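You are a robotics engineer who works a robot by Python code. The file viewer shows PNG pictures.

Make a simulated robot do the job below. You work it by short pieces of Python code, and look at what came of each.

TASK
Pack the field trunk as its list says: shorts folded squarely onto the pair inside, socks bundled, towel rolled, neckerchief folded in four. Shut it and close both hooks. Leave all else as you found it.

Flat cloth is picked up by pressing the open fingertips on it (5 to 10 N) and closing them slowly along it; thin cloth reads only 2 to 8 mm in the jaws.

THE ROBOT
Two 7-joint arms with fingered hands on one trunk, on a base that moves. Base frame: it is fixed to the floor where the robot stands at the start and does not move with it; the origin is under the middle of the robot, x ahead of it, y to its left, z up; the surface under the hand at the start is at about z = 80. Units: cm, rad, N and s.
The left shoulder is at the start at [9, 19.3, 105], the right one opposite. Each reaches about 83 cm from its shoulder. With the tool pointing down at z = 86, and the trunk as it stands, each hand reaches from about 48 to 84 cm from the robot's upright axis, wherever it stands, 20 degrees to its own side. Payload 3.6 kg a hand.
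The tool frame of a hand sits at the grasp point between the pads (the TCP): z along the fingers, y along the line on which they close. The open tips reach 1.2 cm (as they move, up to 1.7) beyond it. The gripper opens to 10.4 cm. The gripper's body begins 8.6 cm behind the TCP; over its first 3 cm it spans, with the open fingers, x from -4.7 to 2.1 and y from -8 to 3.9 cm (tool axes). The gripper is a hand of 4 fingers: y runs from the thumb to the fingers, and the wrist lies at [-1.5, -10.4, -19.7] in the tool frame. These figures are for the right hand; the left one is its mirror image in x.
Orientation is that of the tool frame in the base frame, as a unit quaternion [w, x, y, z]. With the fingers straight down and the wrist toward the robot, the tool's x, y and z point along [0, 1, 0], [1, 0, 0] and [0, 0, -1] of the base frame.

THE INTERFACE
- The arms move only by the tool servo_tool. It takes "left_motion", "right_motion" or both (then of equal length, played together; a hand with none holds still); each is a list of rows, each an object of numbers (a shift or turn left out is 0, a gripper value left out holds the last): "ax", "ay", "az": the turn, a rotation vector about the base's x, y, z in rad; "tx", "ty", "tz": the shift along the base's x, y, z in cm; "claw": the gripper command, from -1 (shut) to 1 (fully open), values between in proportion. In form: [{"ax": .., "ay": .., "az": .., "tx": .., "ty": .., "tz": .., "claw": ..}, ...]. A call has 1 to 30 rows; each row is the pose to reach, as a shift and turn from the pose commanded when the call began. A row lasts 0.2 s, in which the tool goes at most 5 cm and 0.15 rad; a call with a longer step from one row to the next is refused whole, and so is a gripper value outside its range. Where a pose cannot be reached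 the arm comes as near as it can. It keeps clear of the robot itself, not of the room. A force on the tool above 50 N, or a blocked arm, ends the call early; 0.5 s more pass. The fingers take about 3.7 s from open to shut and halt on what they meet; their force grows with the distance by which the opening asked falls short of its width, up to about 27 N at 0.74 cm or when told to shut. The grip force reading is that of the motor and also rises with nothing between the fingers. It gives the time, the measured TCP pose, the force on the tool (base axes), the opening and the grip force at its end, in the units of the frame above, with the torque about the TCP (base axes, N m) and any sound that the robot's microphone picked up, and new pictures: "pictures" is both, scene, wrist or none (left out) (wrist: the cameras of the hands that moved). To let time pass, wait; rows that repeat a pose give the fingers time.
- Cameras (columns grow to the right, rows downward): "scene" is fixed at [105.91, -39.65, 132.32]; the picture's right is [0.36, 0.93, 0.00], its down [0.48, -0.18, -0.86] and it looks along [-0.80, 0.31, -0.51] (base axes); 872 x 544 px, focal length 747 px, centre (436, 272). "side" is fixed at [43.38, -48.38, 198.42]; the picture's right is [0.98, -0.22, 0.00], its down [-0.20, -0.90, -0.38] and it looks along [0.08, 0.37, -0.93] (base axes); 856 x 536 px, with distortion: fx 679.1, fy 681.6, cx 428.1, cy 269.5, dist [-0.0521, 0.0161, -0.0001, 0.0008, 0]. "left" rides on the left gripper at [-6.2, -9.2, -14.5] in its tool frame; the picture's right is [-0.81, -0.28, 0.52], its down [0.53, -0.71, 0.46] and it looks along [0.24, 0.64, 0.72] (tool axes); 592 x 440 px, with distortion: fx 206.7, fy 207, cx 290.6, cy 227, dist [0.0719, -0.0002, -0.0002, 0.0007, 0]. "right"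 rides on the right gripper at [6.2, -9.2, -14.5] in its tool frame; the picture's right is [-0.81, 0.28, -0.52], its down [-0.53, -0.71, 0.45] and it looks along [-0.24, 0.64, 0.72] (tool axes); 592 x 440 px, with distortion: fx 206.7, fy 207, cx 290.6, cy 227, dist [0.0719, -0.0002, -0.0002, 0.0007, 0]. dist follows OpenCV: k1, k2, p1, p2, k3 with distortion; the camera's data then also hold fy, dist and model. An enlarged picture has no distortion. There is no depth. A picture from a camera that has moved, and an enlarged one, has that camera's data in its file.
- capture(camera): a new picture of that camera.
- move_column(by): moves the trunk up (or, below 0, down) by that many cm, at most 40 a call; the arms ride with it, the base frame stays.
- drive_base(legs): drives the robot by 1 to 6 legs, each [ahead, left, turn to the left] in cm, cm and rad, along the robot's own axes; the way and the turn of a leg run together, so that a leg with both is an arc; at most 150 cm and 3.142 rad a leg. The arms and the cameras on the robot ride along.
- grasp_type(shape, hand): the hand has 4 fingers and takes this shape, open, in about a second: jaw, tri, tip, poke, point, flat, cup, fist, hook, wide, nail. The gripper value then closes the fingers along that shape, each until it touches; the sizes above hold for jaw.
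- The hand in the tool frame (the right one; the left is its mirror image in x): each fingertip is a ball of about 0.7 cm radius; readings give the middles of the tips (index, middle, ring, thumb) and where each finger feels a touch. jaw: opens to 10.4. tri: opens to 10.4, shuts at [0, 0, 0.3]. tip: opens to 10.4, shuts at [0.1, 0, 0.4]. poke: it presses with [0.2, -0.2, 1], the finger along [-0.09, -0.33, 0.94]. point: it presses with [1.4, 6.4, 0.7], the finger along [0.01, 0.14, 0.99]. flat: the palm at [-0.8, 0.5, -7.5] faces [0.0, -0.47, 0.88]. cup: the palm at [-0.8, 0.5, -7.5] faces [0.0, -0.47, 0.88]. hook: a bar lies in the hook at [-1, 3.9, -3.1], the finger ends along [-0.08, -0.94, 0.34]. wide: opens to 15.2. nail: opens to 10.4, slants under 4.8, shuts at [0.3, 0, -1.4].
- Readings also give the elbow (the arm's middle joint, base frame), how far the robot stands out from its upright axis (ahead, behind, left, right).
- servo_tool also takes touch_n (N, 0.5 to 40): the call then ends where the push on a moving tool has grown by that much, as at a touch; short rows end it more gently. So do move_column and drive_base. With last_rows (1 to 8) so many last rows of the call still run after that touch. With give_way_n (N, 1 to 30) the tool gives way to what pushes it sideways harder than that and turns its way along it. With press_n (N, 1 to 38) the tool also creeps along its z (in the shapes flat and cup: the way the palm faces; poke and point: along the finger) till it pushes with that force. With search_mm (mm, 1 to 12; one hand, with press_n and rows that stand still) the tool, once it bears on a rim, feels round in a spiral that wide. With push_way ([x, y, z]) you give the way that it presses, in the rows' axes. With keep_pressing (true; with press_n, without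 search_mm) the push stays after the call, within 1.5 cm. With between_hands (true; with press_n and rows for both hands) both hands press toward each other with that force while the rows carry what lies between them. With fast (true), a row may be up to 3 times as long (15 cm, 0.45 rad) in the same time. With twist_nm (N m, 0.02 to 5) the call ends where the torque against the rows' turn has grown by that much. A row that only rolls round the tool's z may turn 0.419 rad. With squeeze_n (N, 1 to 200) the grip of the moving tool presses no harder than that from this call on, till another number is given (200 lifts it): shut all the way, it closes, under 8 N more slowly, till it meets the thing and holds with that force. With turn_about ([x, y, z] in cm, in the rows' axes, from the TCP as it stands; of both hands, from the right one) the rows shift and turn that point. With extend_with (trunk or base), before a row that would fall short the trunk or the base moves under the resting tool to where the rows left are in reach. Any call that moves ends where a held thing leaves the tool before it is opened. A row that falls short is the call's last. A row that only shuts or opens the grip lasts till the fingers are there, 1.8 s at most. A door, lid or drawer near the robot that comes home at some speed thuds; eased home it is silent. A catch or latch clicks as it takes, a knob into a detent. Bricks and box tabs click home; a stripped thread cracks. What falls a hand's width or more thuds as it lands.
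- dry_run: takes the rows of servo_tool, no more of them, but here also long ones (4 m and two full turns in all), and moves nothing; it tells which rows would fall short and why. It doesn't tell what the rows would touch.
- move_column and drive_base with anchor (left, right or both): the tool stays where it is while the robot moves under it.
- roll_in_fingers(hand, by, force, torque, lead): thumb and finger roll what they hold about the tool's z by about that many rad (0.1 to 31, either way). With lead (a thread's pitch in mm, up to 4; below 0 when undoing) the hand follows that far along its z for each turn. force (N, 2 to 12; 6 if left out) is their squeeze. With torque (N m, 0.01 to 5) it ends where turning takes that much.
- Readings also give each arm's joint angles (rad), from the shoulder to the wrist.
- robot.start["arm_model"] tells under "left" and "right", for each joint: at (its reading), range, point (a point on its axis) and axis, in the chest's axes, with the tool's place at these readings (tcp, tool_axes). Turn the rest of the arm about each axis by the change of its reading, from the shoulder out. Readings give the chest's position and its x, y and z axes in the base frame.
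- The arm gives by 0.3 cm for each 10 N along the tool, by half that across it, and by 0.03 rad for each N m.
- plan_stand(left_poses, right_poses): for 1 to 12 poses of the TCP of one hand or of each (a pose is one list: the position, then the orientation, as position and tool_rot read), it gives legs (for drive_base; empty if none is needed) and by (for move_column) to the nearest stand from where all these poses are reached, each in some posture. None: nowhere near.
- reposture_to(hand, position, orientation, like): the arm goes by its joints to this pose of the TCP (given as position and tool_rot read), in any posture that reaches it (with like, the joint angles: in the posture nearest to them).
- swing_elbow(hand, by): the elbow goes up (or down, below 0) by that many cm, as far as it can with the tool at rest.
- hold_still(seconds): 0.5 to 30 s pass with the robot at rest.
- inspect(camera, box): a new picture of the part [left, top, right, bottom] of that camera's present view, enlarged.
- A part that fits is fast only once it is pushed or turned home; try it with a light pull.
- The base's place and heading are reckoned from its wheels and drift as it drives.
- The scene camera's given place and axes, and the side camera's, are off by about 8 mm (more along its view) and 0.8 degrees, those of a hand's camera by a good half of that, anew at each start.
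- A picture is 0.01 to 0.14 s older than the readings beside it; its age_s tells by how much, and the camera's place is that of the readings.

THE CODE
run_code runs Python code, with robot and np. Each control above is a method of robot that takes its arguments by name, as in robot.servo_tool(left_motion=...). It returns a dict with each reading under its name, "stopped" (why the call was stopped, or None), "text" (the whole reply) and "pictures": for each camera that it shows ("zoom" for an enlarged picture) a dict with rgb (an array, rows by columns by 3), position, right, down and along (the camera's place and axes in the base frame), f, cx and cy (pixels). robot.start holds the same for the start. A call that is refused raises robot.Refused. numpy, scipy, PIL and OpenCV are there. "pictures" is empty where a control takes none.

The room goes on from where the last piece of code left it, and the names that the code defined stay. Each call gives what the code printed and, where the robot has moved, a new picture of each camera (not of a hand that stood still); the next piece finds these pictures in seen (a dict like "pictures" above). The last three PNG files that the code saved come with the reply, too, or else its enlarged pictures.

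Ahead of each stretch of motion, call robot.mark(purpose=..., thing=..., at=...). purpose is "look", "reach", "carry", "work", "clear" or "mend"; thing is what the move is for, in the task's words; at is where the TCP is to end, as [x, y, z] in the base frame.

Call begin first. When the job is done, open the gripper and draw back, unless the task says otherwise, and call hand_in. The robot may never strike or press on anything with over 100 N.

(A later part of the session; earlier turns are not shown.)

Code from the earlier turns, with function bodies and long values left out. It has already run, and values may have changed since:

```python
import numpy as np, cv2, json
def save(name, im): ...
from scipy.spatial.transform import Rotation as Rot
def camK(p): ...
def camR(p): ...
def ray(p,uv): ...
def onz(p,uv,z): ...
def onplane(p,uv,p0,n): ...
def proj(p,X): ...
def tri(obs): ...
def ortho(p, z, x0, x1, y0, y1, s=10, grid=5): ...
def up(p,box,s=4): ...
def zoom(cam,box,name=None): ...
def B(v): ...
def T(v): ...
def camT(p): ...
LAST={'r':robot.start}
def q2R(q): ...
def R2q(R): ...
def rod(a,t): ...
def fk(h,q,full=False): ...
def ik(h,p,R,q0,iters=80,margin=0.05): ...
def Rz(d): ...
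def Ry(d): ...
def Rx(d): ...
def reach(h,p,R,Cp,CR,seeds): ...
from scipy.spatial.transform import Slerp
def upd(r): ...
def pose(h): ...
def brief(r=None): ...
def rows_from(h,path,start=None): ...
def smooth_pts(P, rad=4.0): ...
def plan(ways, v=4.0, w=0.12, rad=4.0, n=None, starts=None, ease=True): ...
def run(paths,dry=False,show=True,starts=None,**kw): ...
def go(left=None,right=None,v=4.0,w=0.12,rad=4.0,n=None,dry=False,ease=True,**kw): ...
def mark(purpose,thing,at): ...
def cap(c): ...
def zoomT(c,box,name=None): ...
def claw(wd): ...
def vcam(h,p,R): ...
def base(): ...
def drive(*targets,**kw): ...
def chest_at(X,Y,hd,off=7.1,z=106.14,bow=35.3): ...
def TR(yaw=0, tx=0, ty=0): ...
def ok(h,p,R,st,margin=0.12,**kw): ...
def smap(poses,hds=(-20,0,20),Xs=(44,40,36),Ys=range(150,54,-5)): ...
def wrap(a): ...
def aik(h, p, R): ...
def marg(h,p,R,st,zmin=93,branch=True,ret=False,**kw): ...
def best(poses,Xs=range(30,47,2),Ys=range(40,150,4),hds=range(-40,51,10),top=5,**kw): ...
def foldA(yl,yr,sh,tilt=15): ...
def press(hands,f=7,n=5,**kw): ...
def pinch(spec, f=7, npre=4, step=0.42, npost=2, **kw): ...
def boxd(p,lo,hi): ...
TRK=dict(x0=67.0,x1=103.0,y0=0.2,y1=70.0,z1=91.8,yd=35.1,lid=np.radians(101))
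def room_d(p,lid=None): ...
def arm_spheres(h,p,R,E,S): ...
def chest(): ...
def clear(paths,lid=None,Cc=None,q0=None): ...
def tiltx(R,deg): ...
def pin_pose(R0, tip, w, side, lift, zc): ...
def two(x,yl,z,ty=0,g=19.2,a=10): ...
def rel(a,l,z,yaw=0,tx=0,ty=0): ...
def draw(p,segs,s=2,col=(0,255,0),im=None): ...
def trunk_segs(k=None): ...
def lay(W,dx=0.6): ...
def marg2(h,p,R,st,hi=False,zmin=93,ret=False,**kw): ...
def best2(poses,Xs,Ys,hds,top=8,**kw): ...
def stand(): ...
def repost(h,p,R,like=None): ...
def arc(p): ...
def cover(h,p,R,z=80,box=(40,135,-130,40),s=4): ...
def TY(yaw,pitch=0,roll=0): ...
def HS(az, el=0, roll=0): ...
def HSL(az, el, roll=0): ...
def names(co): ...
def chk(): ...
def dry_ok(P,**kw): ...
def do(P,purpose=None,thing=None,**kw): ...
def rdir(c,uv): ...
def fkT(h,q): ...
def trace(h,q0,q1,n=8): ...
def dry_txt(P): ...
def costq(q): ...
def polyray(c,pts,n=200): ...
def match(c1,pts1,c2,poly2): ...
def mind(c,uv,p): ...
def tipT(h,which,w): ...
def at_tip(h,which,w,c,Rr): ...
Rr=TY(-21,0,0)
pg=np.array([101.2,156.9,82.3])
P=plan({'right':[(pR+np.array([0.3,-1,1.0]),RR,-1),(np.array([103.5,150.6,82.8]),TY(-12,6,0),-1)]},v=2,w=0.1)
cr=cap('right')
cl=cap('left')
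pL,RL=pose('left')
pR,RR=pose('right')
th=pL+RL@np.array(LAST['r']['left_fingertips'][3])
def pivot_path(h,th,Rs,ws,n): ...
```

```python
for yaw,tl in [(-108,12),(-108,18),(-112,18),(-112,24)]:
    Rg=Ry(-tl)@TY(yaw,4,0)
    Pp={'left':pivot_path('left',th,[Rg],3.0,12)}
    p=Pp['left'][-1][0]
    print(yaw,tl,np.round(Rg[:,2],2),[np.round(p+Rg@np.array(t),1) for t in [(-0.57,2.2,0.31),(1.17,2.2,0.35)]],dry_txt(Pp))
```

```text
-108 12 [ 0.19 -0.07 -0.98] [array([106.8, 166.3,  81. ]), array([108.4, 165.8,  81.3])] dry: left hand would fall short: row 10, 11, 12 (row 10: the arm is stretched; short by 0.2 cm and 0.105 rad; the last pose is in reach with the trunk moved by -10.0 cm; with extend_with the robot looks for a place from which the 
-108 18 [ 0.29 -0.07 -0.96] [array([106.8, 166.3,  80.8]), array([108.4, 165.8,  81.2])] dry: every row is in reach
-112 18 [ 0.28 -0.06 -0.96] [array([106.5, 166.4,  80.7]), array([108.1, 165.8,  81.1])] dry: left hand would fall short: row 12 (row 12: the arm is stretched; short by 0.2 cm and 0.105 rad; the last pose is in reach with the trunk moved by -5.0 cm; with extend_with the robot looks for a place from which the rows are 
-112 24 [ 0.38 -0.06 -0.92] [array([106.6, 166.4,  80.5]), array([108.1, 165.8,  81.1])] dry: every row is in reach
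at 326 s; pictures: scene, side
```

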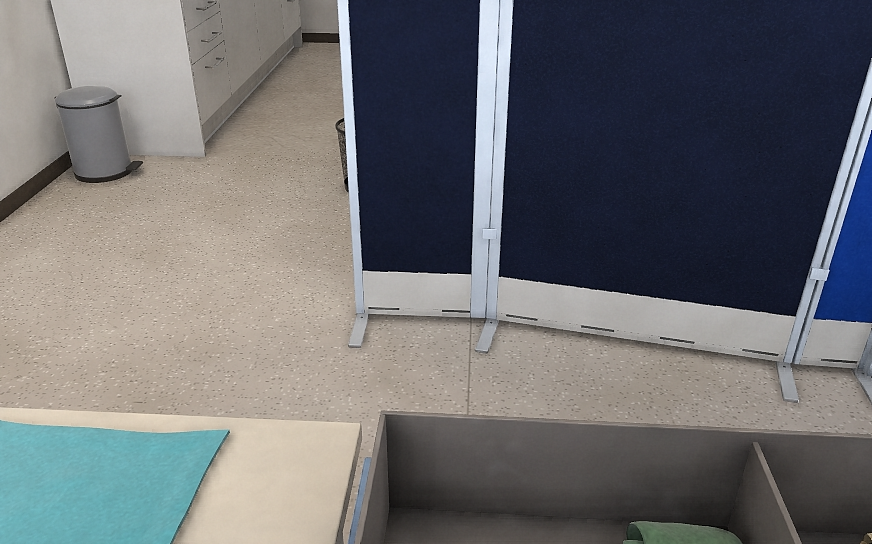

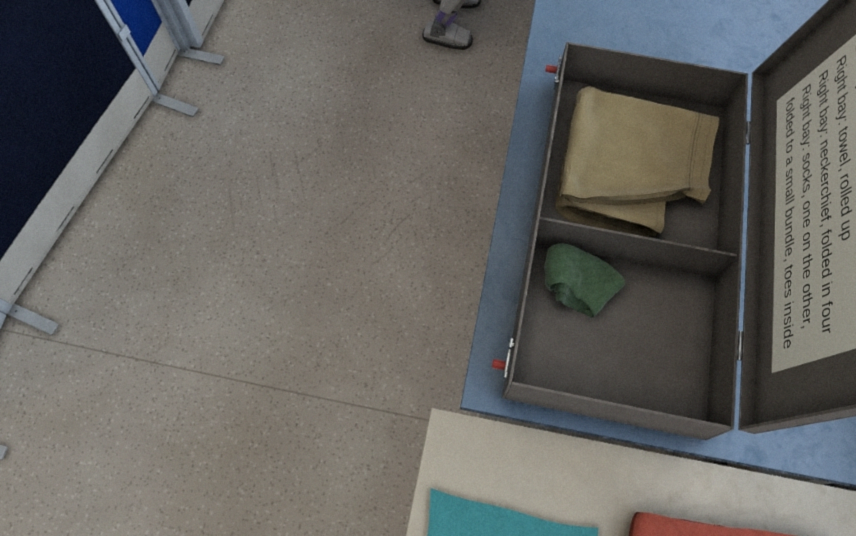

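```python
pL,RL=pose('left')
Rg=TY(-35,12,0)
P=plan({'left':[(pL+np.array([0,0,1.8]),RL,claw(5)),(np.array([107.2,168.3,86.3]),Rg,claw(5))]},v=2,w=0.1)
do(P,'reach','towel')
cr=cap('right'); cl=cap('left')
zl=zoomT('left',[260,230,420,380],'zl.png'); zr=zoomT('right',[0,80,200,230],'zr.png')
```

```text
L T [107.2  168.3   86.28] y [ 0.8  -0.56  0.21] z [ 0.18 -0.12 -0.98] F [ 0.   0.  -0.1] w 5.04 ff 0.2 q [ 2.71  0.56 -2.58  1.4  -0.38  0.21  2.51]
R T [103.39 150.53  82.34] y [ 0.97 -0.21  0.1 ] z [ 0.1  -0.02 -1.  ] F [-0.47 -0.65 -0.2 ] w 0.31 ff 27.5 q [ 2.13  0.28 -1.62  1.43  0.79 -1.35  1.44]
t 328.0 base T [ 36.91 154.11] hd -2.5 chest [ 44.35 153.76 106.14] bow 35.3 col [-27.9, 25.7]
   > left joints allow a turn about the tool's z of: [1.047, 0.0]
at 328 s; pictures: scene, left, side, zl.png, zr.png
```

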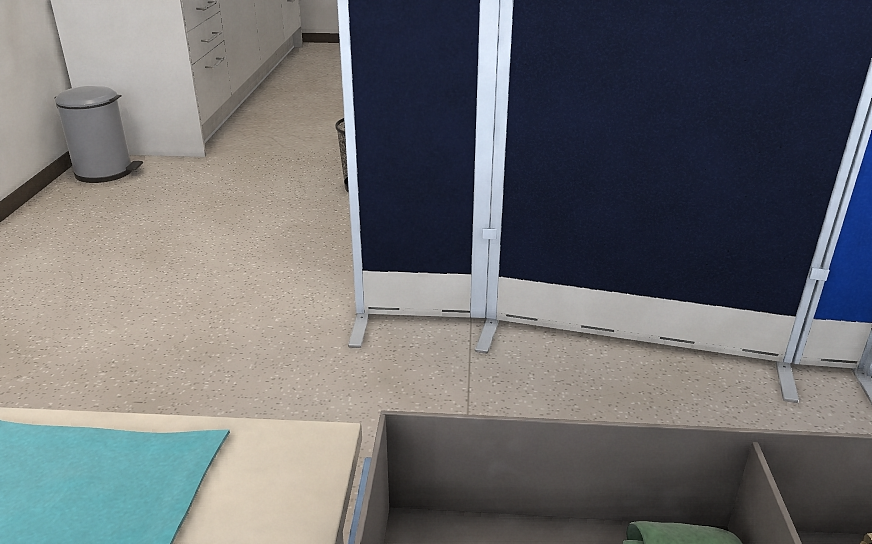

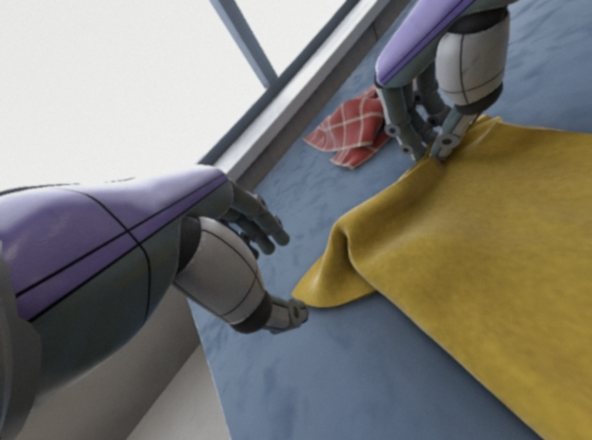

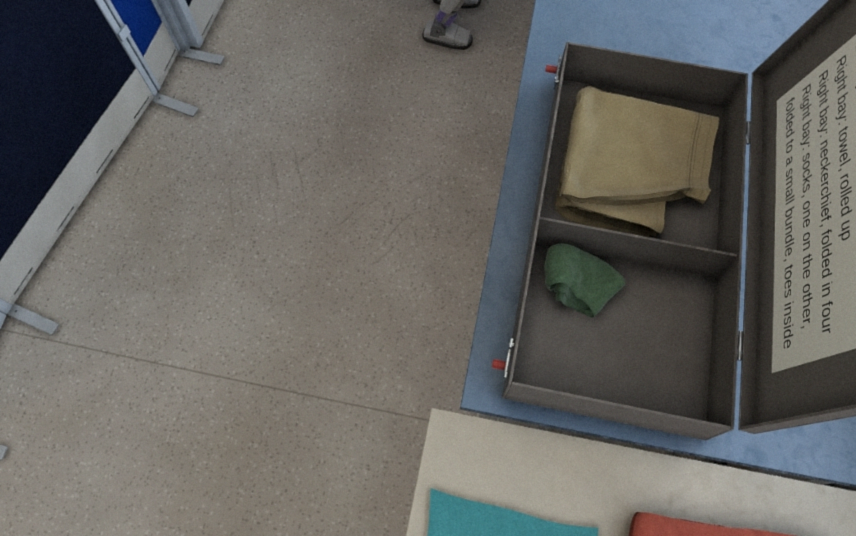

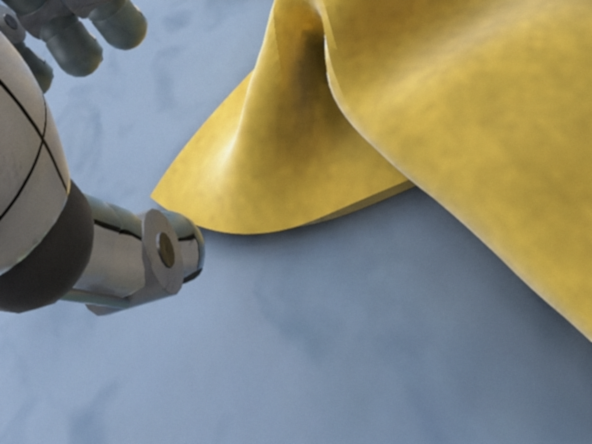

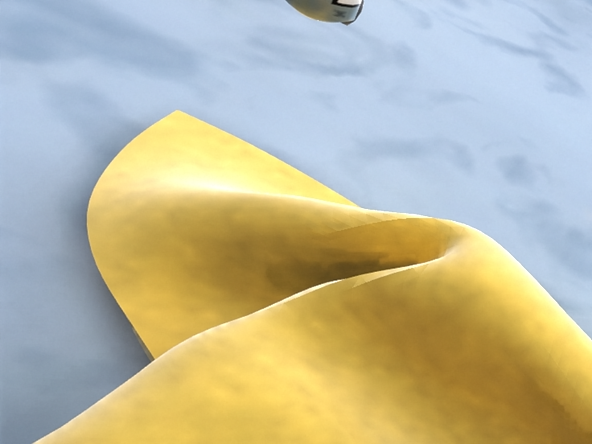

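```python
print('C',tri([(zl,(150,198)),(zr,(177,111))]))
print('BC'); _=match(zl,[(200,226),(245,234),(310,223),(400,187)],zr,[(177,111),(140,132),(105,165),(87,210),(95,260),(125,310),(152,358)])
print('crest'); _=match(zl,[(232,165),(243,120),(255,70)],zr,[(150,182),(200,185),(260,194),(330,203),(400,214),(450,221)])
print('CD'); _=match(zl,[(180,155),(215,110),(250,72)],zr,[(177,111),(240,142),(300,172),(360,208)])
save('o1.png',np.hstack([ortho(cl,80.8,96,116,158,176,s=30,grid=2),ortho(cr,80.8,96,116,158,176,s=30,grid=2)]))
```

```text
C (array([111.39, 170.26,  79.71]), [0.13, 0.13])
BC
(200, 226) [108.7 170.   79.8] [0. 0.]
(245, 234) [106.9 169.4  79.9] [0. 0.]
(310, 223) [105.2 167.9  79.7] [0. 0.]
(400, 187) [102.9 165.9  80.9] [0.24 0.24]
crest
(232, 165) [108.2 167.7  80.8] [0. 0.]
(243, 120) [108.4 166.3  81.3] [0. 0.]
(255, 70) [108.7 164.6  81.9] [0. 0.]
CD
(180, 155) [112.5 168.1  78.4] [0.11 0.11]
(215, 110) [109.4 166.4  81.5] [0.13 0.13]
(250, 72) [107.1 165.3  83.7] [0.08 0.08]
at 328 s; pictures: o1.png
```

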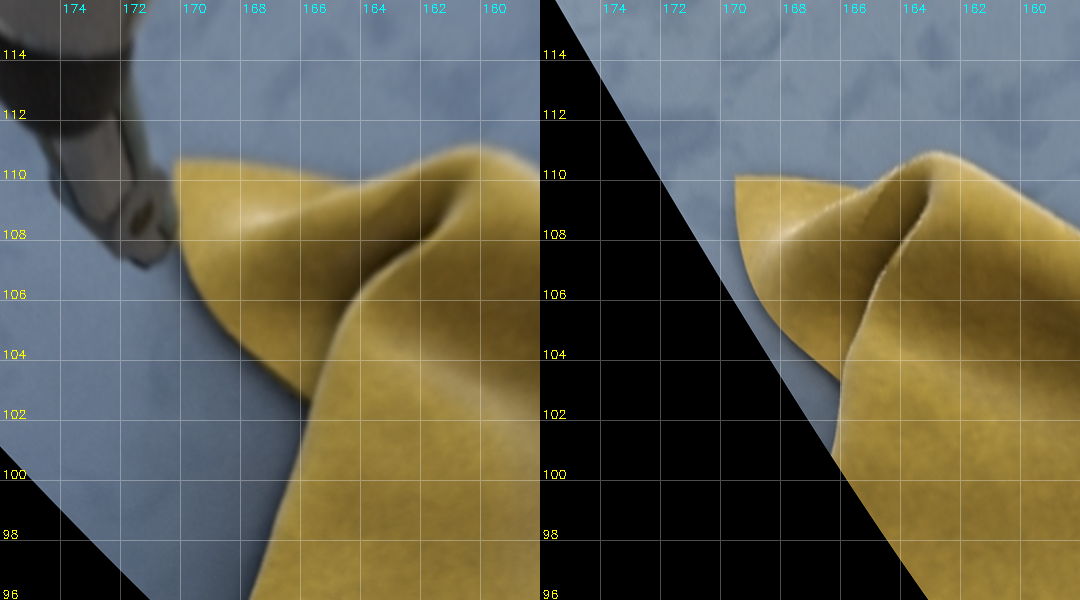

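```python
pR,RR=pose('right')
Rg=TY(-12,0,0); pg=np.array([107.4,166.4,82.3])
P=plan({'left':[(pg+np.array([0,0.3,2.2]),TY(-16,3,0),claw(3.7)),(pg,Rg,claw(3.7))],'right':[(pR,TY(0,6,0),-1),(pR+np.array([0,0,0.2]),TY(8,6,0),-1)]},v=2,w=0.1)
print(dry_txt(P))
do(P,'reach','towel')
mark('work','towel',pg)
pinch({'left':0},f=7,npre=6)
cr=cap('right'); cl=cap('left')
save('a.png',up(cr,(0,60,400,400),3)); save('b.png',up(cl,(200,60,592,400),3))
```

```text
dry: left hand would fall short: row 3, 4, 5, 6, 7, 8 (row 3: joint 3, 7 at its end (1 is at the shoulder); short by 0.6 cm and 0.087 rad; another posture of the arm reaches the last pose; with extend_with the robot looks for a pl
dry: left hand would fall short: row 3, 4, 5, 6, 7, 8 (row 3: joint 3, 7 at its end (1 is at the shoulder); short by 0.6 cm and 0.087 rad; another posture of the arm reaches the last pose; with extend_with the robot looks for a place from which the rows are in reach)
left fingertips at the last pose, as now bent (base frame): [[168.8, 104.8, 81.9], [169.8, 106.2, 81.9], [170.8, 107.4, 82.3], [163.9, 109.1, 82.0]]
right fingertips at the last pose, as now bent (base frame): [[157.7, 94.5, 82.2], [156.9, 92.9, 82.3], [156.0, 91.5, 82.6], [156.1, 94.5, 82.4]]

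Traceback (most recent call last):
  File "code141", line 5, in <module>
    do(P,'reach','towel')
    ~~^^^^^^^^^^^^^^^^^^^
  File "code102", line 15, in do
    assert dry_ok(P), 'path would fall short'
           ~~~~~~^^^
AssertionError: path would fall short
at 328 s; pictures: scene, side
```

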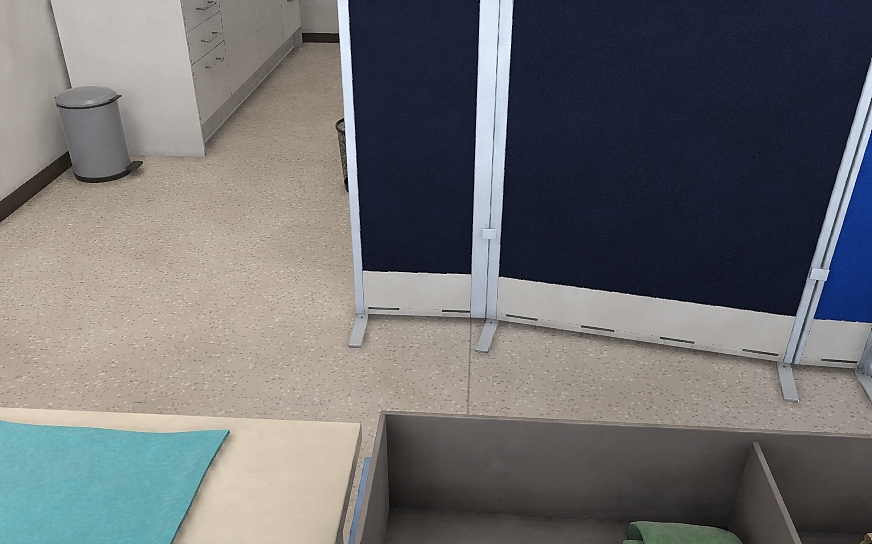

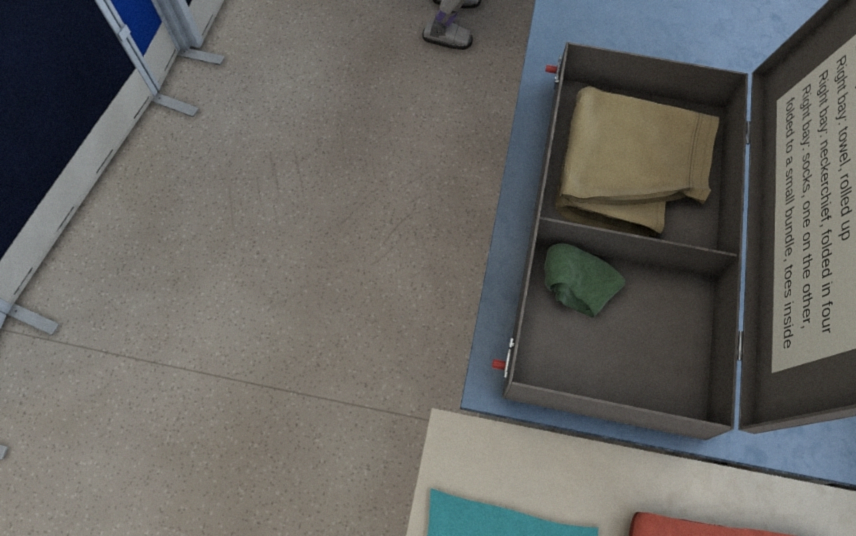

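```python
st=stand(); qL=np.array(LAST['r']['left_joint angles']); print(qL, T(LAST['r']['left_elbow']))
for pp,Rp in [((107.2,167.3,86.3),TY(-22,6,0)),((107.2,167.3,87.5),TY(-25,8,0))]:
    pp=np.array(pp); m,q1=marg2('left',pp,Rp,st,ret=True); print(m,q1); trace('left',qL,q1,5)
print(np.round(fkT('left',qL)[0],1))
```

```text
[ 2.71  0.56 -2.58  1.4  -0.38  0.21  2.51] [ 72.24 187.16 116.5 ]
0.97 [ 1.97  0.69 -1.22  1.4   1.12 -1.03  0.37]
0.0 tcp [107. 168.  86.] wrist [ 96. 178. 103.] cam [ 94. 170.  98.]
0.2 tcp [111. 162.  90.] wrist [ 96. 173. 102.] cam [ 95. 165.  98.]
0.4 tcp [114. 161.  93.] wrist [ 96. 171. 102.] cam [ 97. 162.  99.]
0.6 tcp [115. 163.  92.] wrist [ 96. 170. 103.] cam [ 98. 161.  99.]
0.8 tcp [113. 166.  89.] wrist [ 97. 171. 104.] cam [ 98. 163.  99.]
1.0 tcp [108. 167.  86.] wrist [ 97. 173. 105.] cam [ 95. 166. 100.]
0.97 [ 1.94  0.7  -1.15  1.41  1.13 -1.03  0.29]
0.0 tcp [107. 168.  86.] wrist [ 96. 178. 103.] cam [ 94. 170.  98.]
0.2 tcp [111. 161.  90.] wrist [ 96. 173. 102.] cam [ 95. 165.  98.]
0.4 tcp [114. 160.  93.] wrist [ 96. 171. 102.] cam [ 97. 162.  99.]
0.6 tcp [115. 163.  93.] wrist [ 96. 170. 103.] cam [ 98. 161.  99.]
0.8 tcp [113. 166.  90.] wrist [ 96. 171. 105.] cam [ 97. 163. 100.]
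1.0 tcp [108. 167.  87.] wrist [ 96. 174. 106.] cam [ 95. 166. 101.]
[107.2 168.3  86.3]
at 328 s; pictures: none, as the robot has not moved
```

```python
pR,RR=pose('right')
P=plan({'right':[(pR+np.array([0,0,0.2]),TY(8,6,0),-1)]},v=2,w=0.12)
do(P,'work','towel',show=False)
pp=np.array([107.3,166.8,86.0]); Rp=TY(-18,4,0); m,q1=marg2('left',pp,Rp,st,ret=True)
mark('reach','towel',pp); repost('left',pp,Rp,like=list(q1))
cl=cap('left'); cr=cap('right')
save('o1.png',np.hstack([ortho(cl,80.8,96,116,158,176,s=30,grid=2),ortho(cr,80.8,96,116,158,176,s=30,grid=2)]))
```

```text
L T [107.24 166.86  86.01] y [ 0.95 -0.31  0.07] z [ 0.07 -0.02 -1.  ] F [ 0.1   0.26 -0.3 ] w 5.04 ff 0.1 q [ 1.97  0.66 -1.23  1.4   1.06 -1.09  0.47]
R T [103.41 150.46  82.5 ] y [0.98 0.14 0.1 ] z [ 0.1   0.01 -0.99] F [ 0.02 -0.76 -0.3 ] w 0.31 ff 26.9 q [ 2.13  0.4  -1.62  1.49  0.86 -1.08  1.1 ]
t 332.3 base T [ 36.91 154.11] hd -2.5 chest [ 44.32 153.75 106.28] bow 35.3 col [-27.9, 25.7]
at 332 s; pictures: scene, right, left, side, o1.png
```

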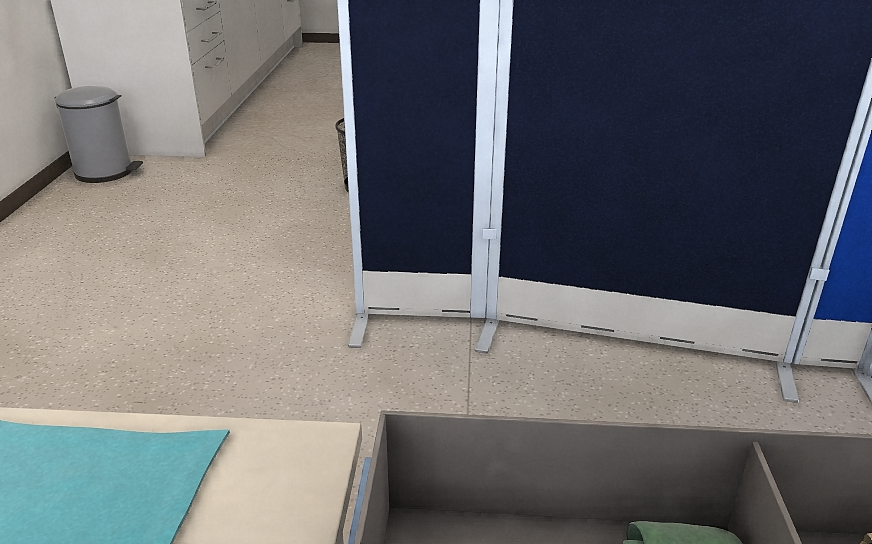

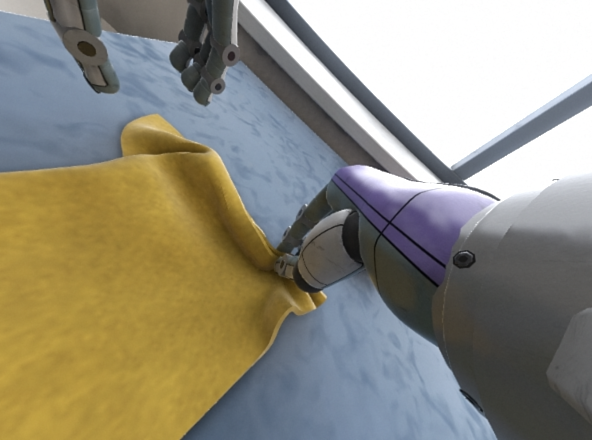

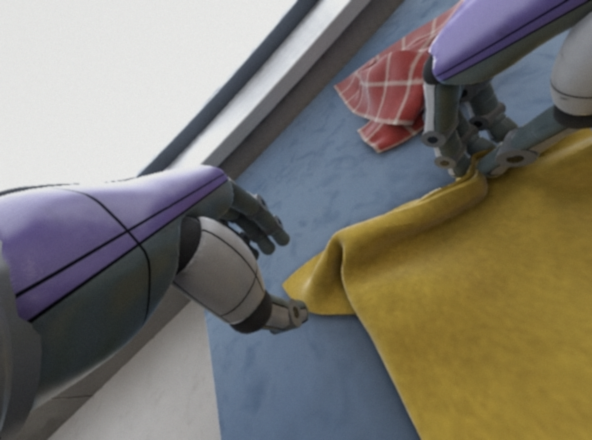

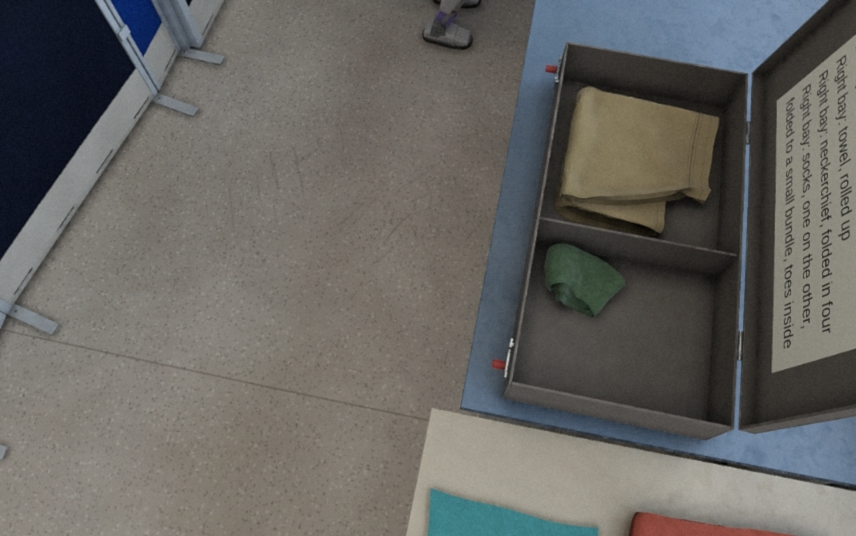

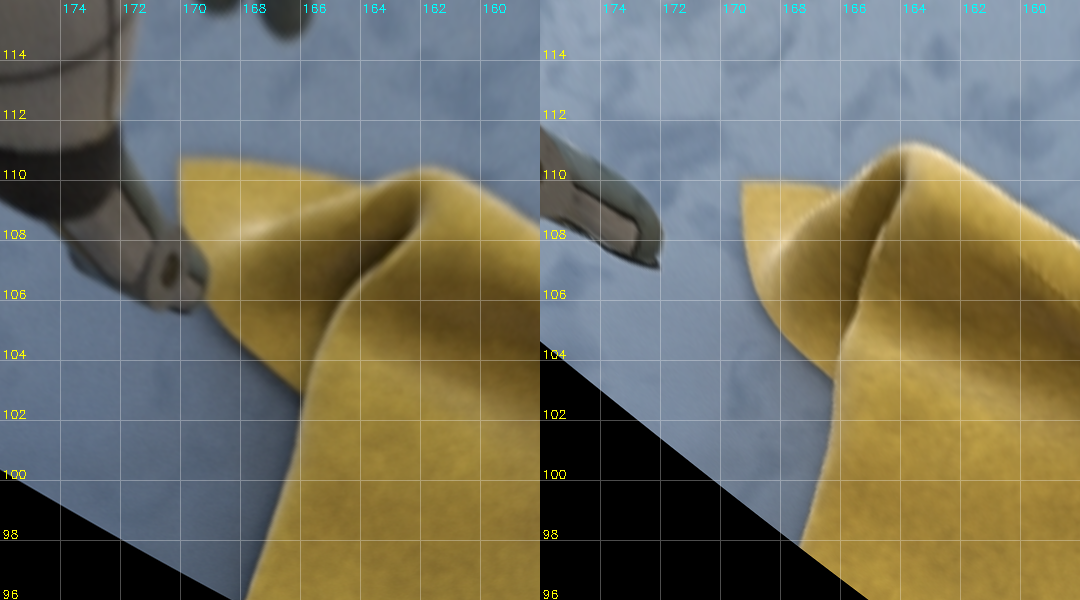

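```python
Rg=TY(-12,0,0); pg=np.array([107.5,166.4,82.2])
P=plan({'left':[(pg+np.array([0,0.2,2.0]),TY(-14,1,0),claw(3.8)),(pg,Rg,claw(3.7))]},v=1.5,w=0.1)
do(P,'reach','towel',show=False)
mark('work','towel',pg)
pinch({'left':0},f=7,npre=5)
cr=cap('right'); cl=cap('left')
save('a.png',up(cr,(0,60,400,400),3)); save('b.png',up(cl,(200,60,592,400),3))
```

```text
L T [107.63 166.22  81.28] y [ 0.98 -0.21  0.01] z [ 0.01 -0.   -1.  ] F [1.   0.45 7.9 ] w 0.89 ff 27.2 q [ 1.92  0.59 -1.25  1.32  0.97 -1.1   0.57]
R T [103.37 150.44  82.53] y [0.98 0.14 0.11] z [ 0.11  0.01 -0.99] F [ 0.07 -0.63 -0.1 ] w 0.31 ff 27.7 q [ 2.13  0.4  -1.62  1.49  0.86 -1.08  1.1 ]
t 338.0 base T [ 36.91 154.11] hd -2.5 chest [ 44.27 153.73 106.28] bow 35.2 col [-27.9, 25.7]
   > left joints allow a turn about the tool's z of: [1.047, -1.571]
at 338 s; pictures: scene, left, side, a.png, b.png
```

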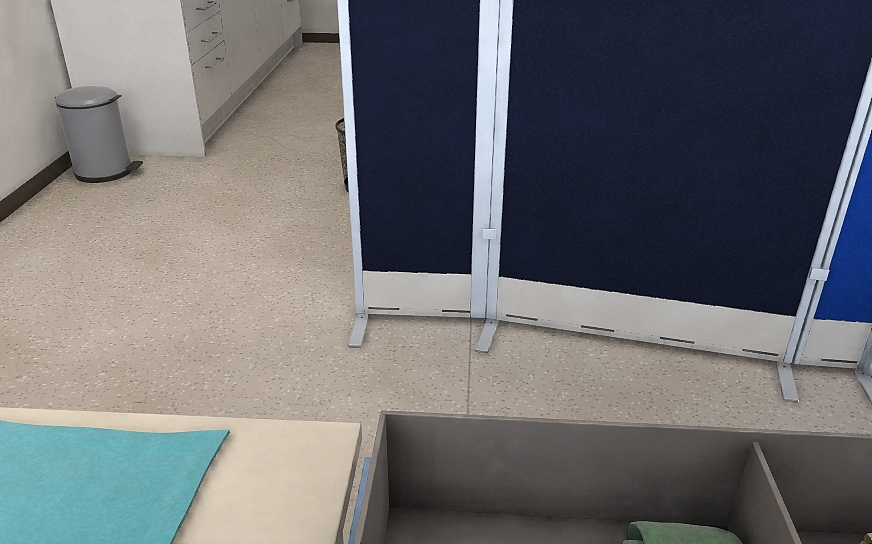

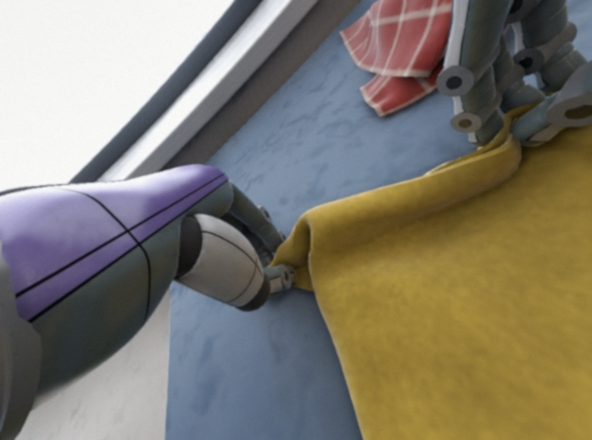

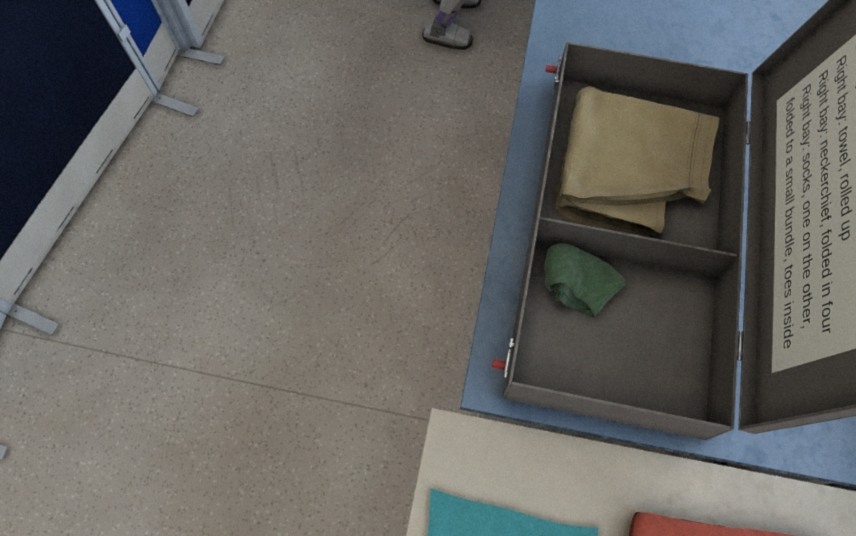

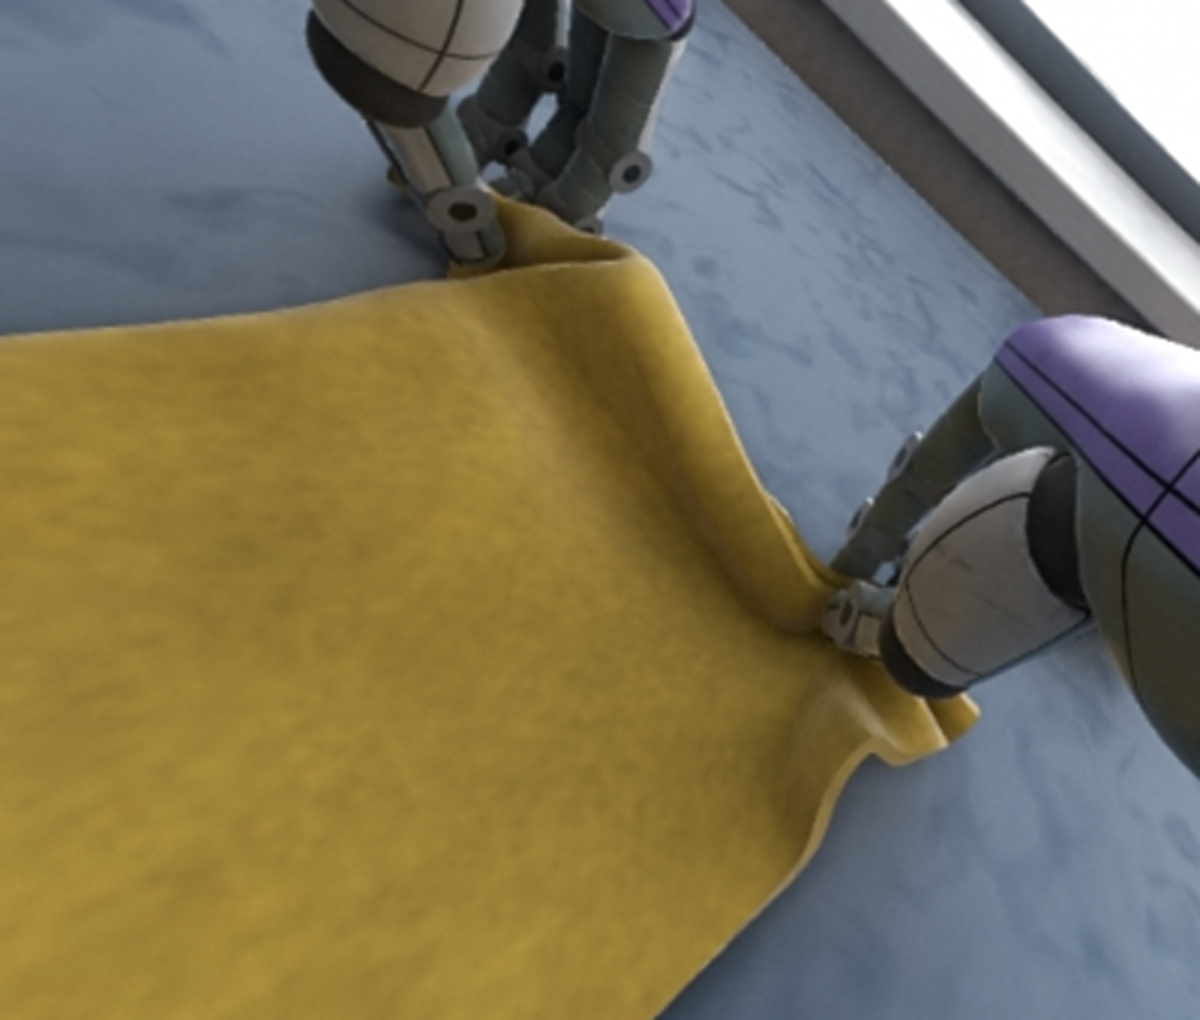

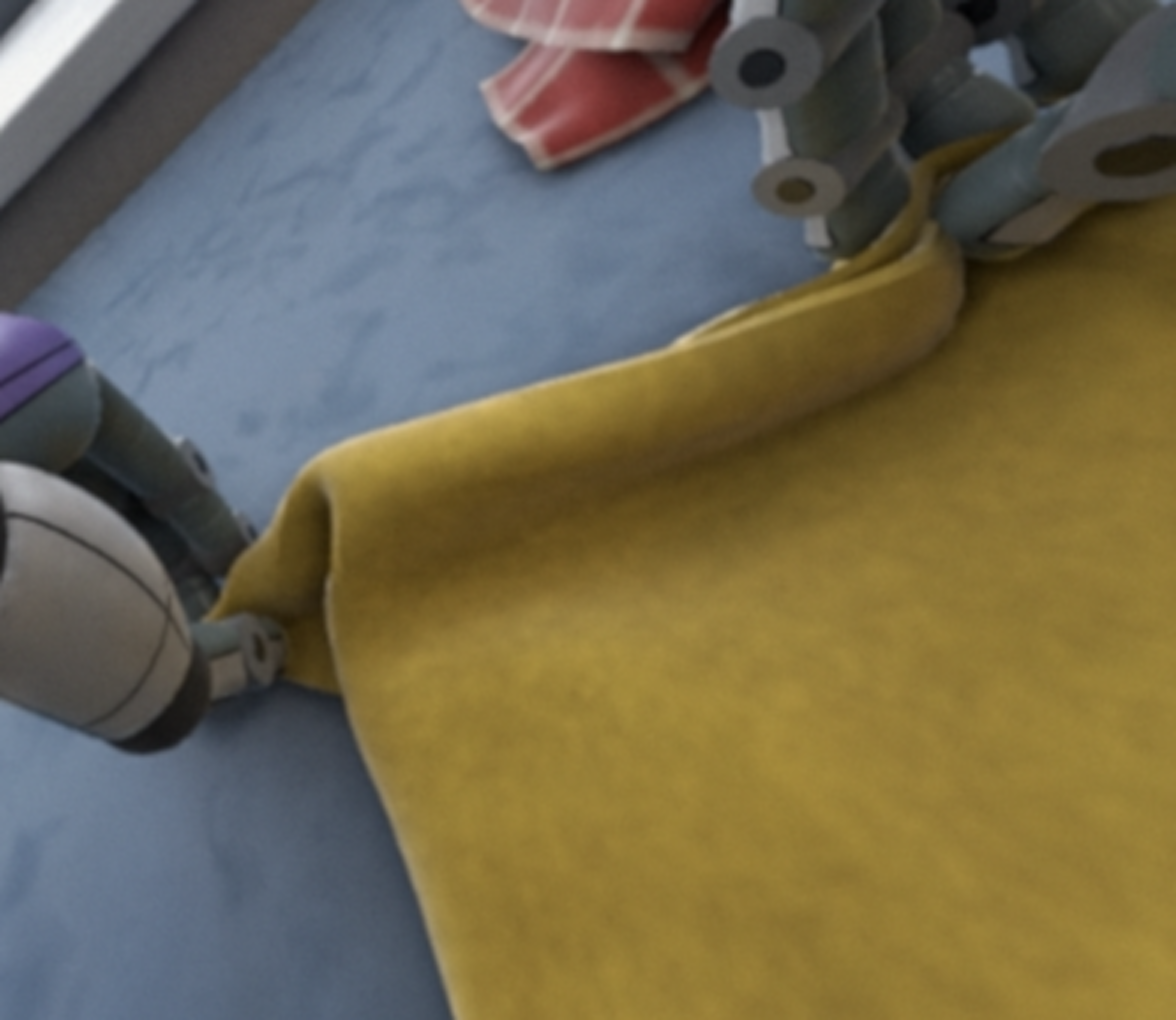

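```python
pL,RL=pose('left'); pR,RR=pose('right')
P=plan({'left':[(pL+np.array([-0.5,0.3,3]),TY(-12,5,0),-1),(np.array([102,166.0,97.]),TY(-12,22,0),-1)],
        'right':[(pR+np.array([0,-0.5,2]),TY(10,8,0),-1),(np.array([102,147.0,97.]),TY(12,22,0),-1)]},v=3,w=0.1)
do(P,'carry','towel')
cr=cap('right'); cl=cap('left')
```

```text
L T [101.86 165.79  96.58] y [ 0.91 -0.19  0.36] z [ 0.36 -0.08 -0.93] F [ 0.45 -7.04  0.2 ] w 0.31 ff 27.0 q [ 1.99  0.84 -1.11  1.92  0.78 -1.21  0.88]
R T [101.96 147.34  97.08] y [0.91 0.2  0.37] z [ 0.36  0.09 -0.93] F [-0.22  6.05 -0.7 ] w 0.26 ff 26.6 q [ 2.3   0.63 -1.51  1.81  0.81 -1.09  1.11]
t 340.2 base T [ 36.91 154.11] hd -2.5 chest [ 44.35 153.74 106.2 ] bow 35.3 col [-27.9, 25.7]
   > left joints allow a turn about the tool's z of: [3.316, -2.443]
   > right joints allow a turn about the tool's z of: [2.443, -2.269]
at 341 s; pictures: scene, right, left, side
```

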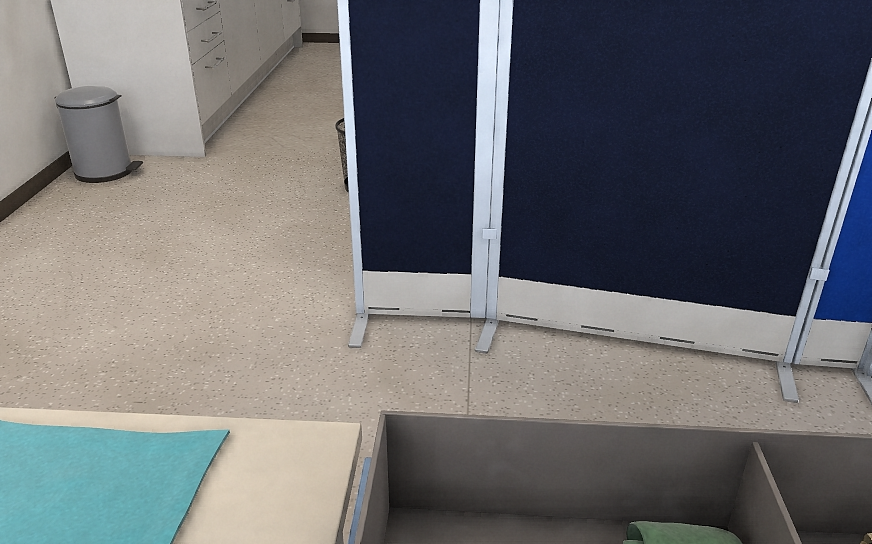

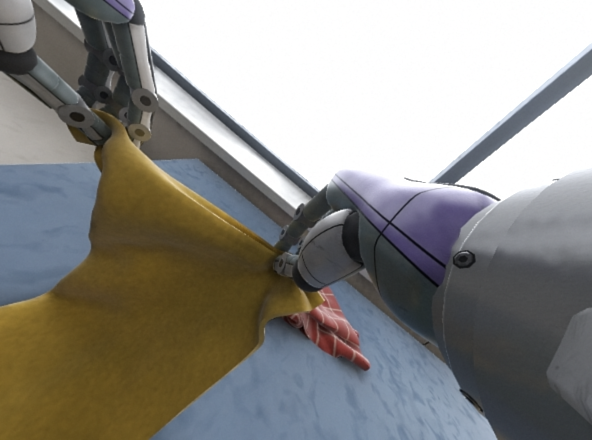

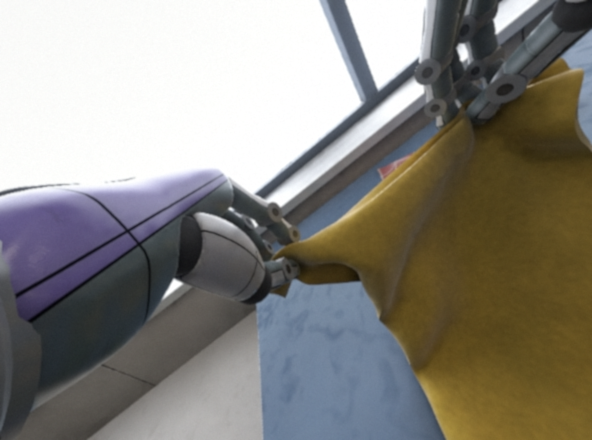

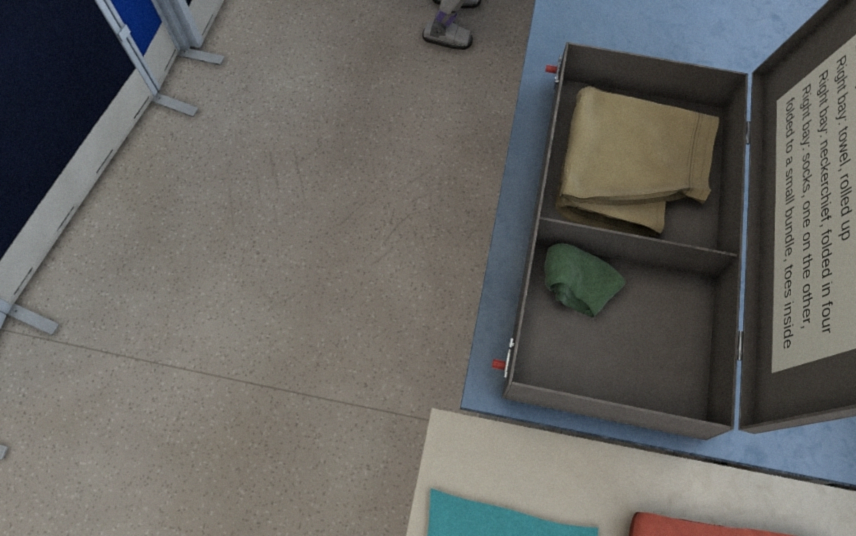

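```python
P=plan({'left':[(np.array([100,165.3,104.]),TY(-12,30,0),-1),(np.array([98,165.3,126.]),TY(-12,58,0),-1)],
        'right':[(np.array([100,147.6,104.]),TY(12,30,0),-1),(np.array([98,147.6,126.]),TY(12,58,0),-1)]},v=3.5,w=0.1)
do(P,'carry','towel')
cr=cap('right'); cl=cap('left')
```

```text
L T [ 97.94 165.54 125.87] y [ 0.52 -0.11  0.84] z [ 0.83 -0.17 -0.53] F [-0.12 -3.13  0.3 ] w 0.19 ff 27.3 q [ 2.31  0.83 -0.91  2.01  0.62 -1.22  0.93]
R T [ 98.01 147.39 125.91] y [0.52 0.1  0.85] z [ 0.83  0.17 -0.53] F [ 0.42  1.73 -0.2 ] w 0.19 ff 26.9 q [ 2.57  0.67 -1.28  1.92  0.57 -1.15  1.21]
t 343.1 base T [ 36.91 154.11] hd -2.5 chest [ 44.32 153.76 106.32] bow 35.2 col [-27.9, 25.7]
   > left joints allow a turn about the tool's z of: [3.491, -2.269]
   > right joints allow a turn about the tool's z of: [2.269, -3.491]
at 344 s; pictures: scene, right, left, side
```

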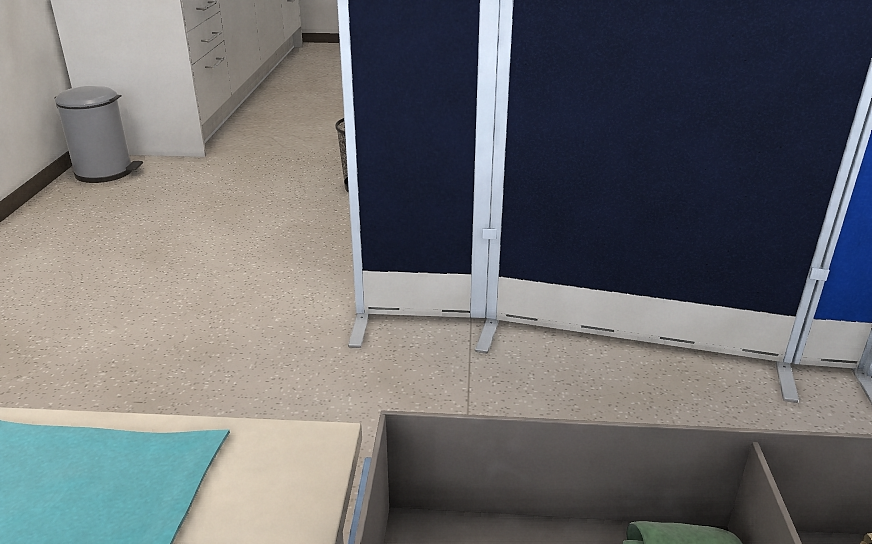

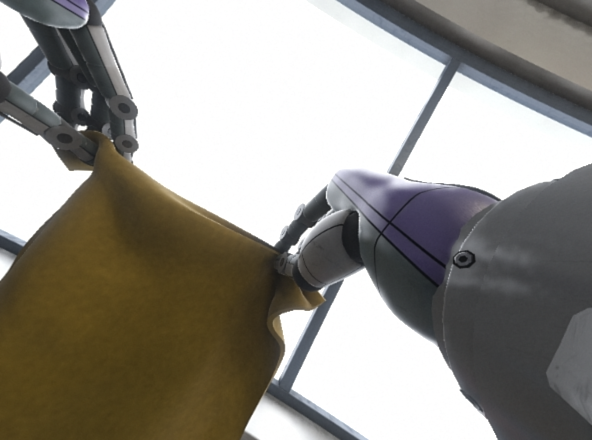

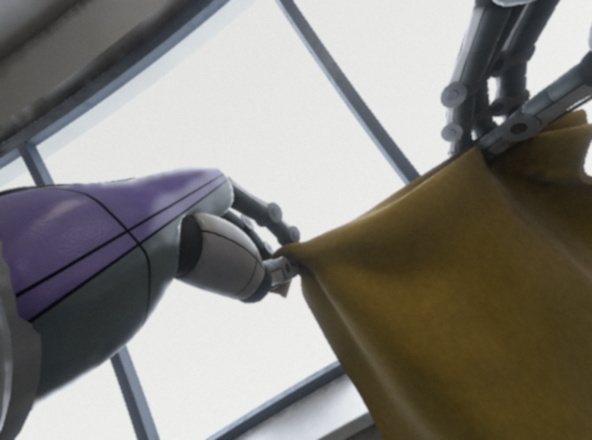

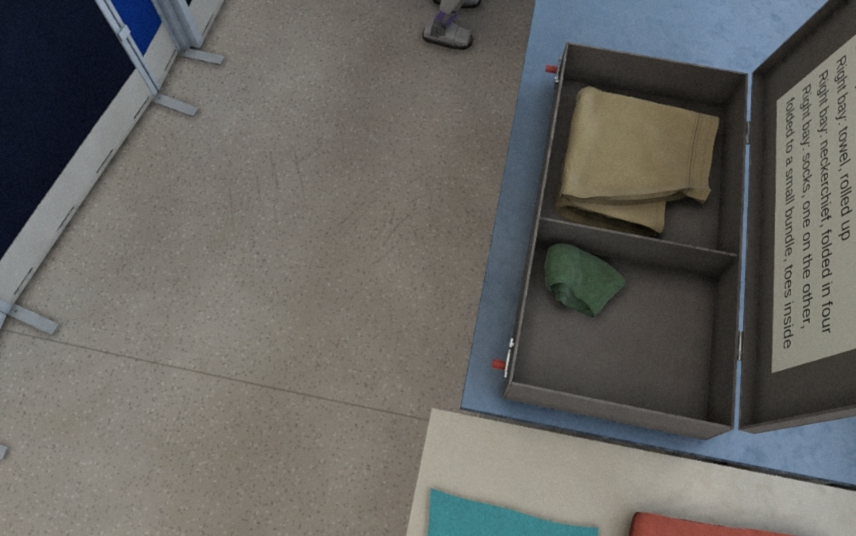

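```python
_=match(cl,[(305,290),(335,345),(360,390),(380,438)],cr,[(95,172),(70,195),(40,230),(15,260),(0,285)])
print()
for uv in [(283,345),(270,385),(245,438)]: print(np.round(onplane(cr,uv,np.array([98,0,0.]),np.array([1,0,0.])),1))
z1=zoomT('right',[0,120,200,440],'z1.png'); z2=zoomT('left',[260,220,460,440],'z2.png')
print(stand(), TRK)
```

```text
(305, 290) [ 99.5 165.7 123.4] [0.01 0.01]
(335, 345) [ 99.7 165.9 118.2] [0. 0.]
(360, 390) [100.7 166.  114. ] [0. 0.]
(380, 438) [ 99.5 166.  112.9] [1.28 1.28]

[ 98.  144.9 120.3]
[ 98.  144.3 117.4]
[ 98.  144.2 113.8]
(np.float64(36.91194235217474), np.float64(154.11332490018418), np.float64(-2.529016371148691)) {'x0': 65.2, 'x1': 101.1, 'y0': -1.8, 'y1': 68, 'z1': 91.8, 'yd': 28.6, 'lid': np.float64(1.7627825445142729)}
at 348 s; pictures: z1.png, z2.png
```

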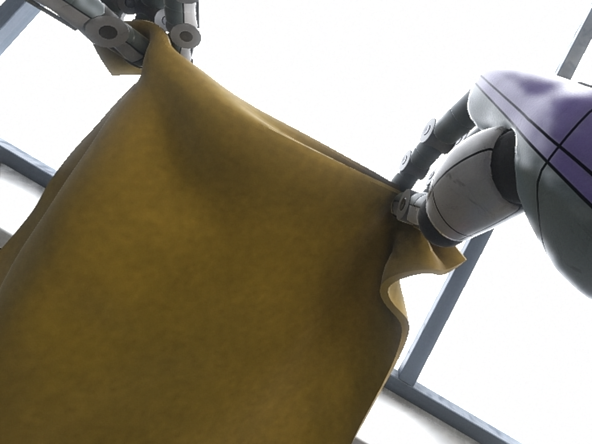

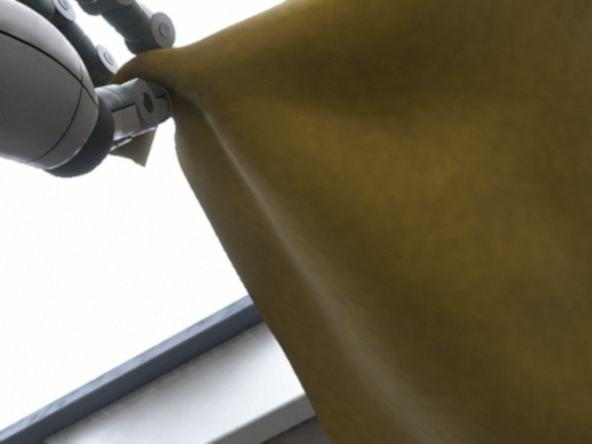

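```python
chk(); mark('carry','towel',(81,95,126))
drive((19.5,93.5,-2.5))
cs=cap('side'); z=zoomT('side',[440,0,800,220],'z1.png')
b=stand(); print(b)
```

```text
legs [[-14.736, -61.319, 0.001]]
L T [ 80.88 104.43 125.92] y [ 0.52 -0.11  0.85] z [ 0.83 -0.17 -0.53] F [-0.29 -2.99  0.6 ] w 0.19 ff 27.3 q [ 2.31  0.83 -0.91  2.01  0.62 -1.22  0.93]
R T [ 81.03  86.3  125.92] y [0.52 0.11 0.85] z [ 0.83  0.18 -0.53] F [ 0.16  1.83 -0.2 ] w 0.19 ff 27.5 q [ 2.57  0.67 -1.28  1.93  0.57 -1.15  1.21]
t 354.9 base T [19.99 93.05] hd -2.1 chest [ 27.3   92.48 106.33] bow 35.2 col [-28.0, 25.6]
(np.float64(19.986895755080916), np.float64(93.04732128371847), np.float64(-2.1279459145571176))
at 356 s; pictures: scene, right, left, side, z1.png
```

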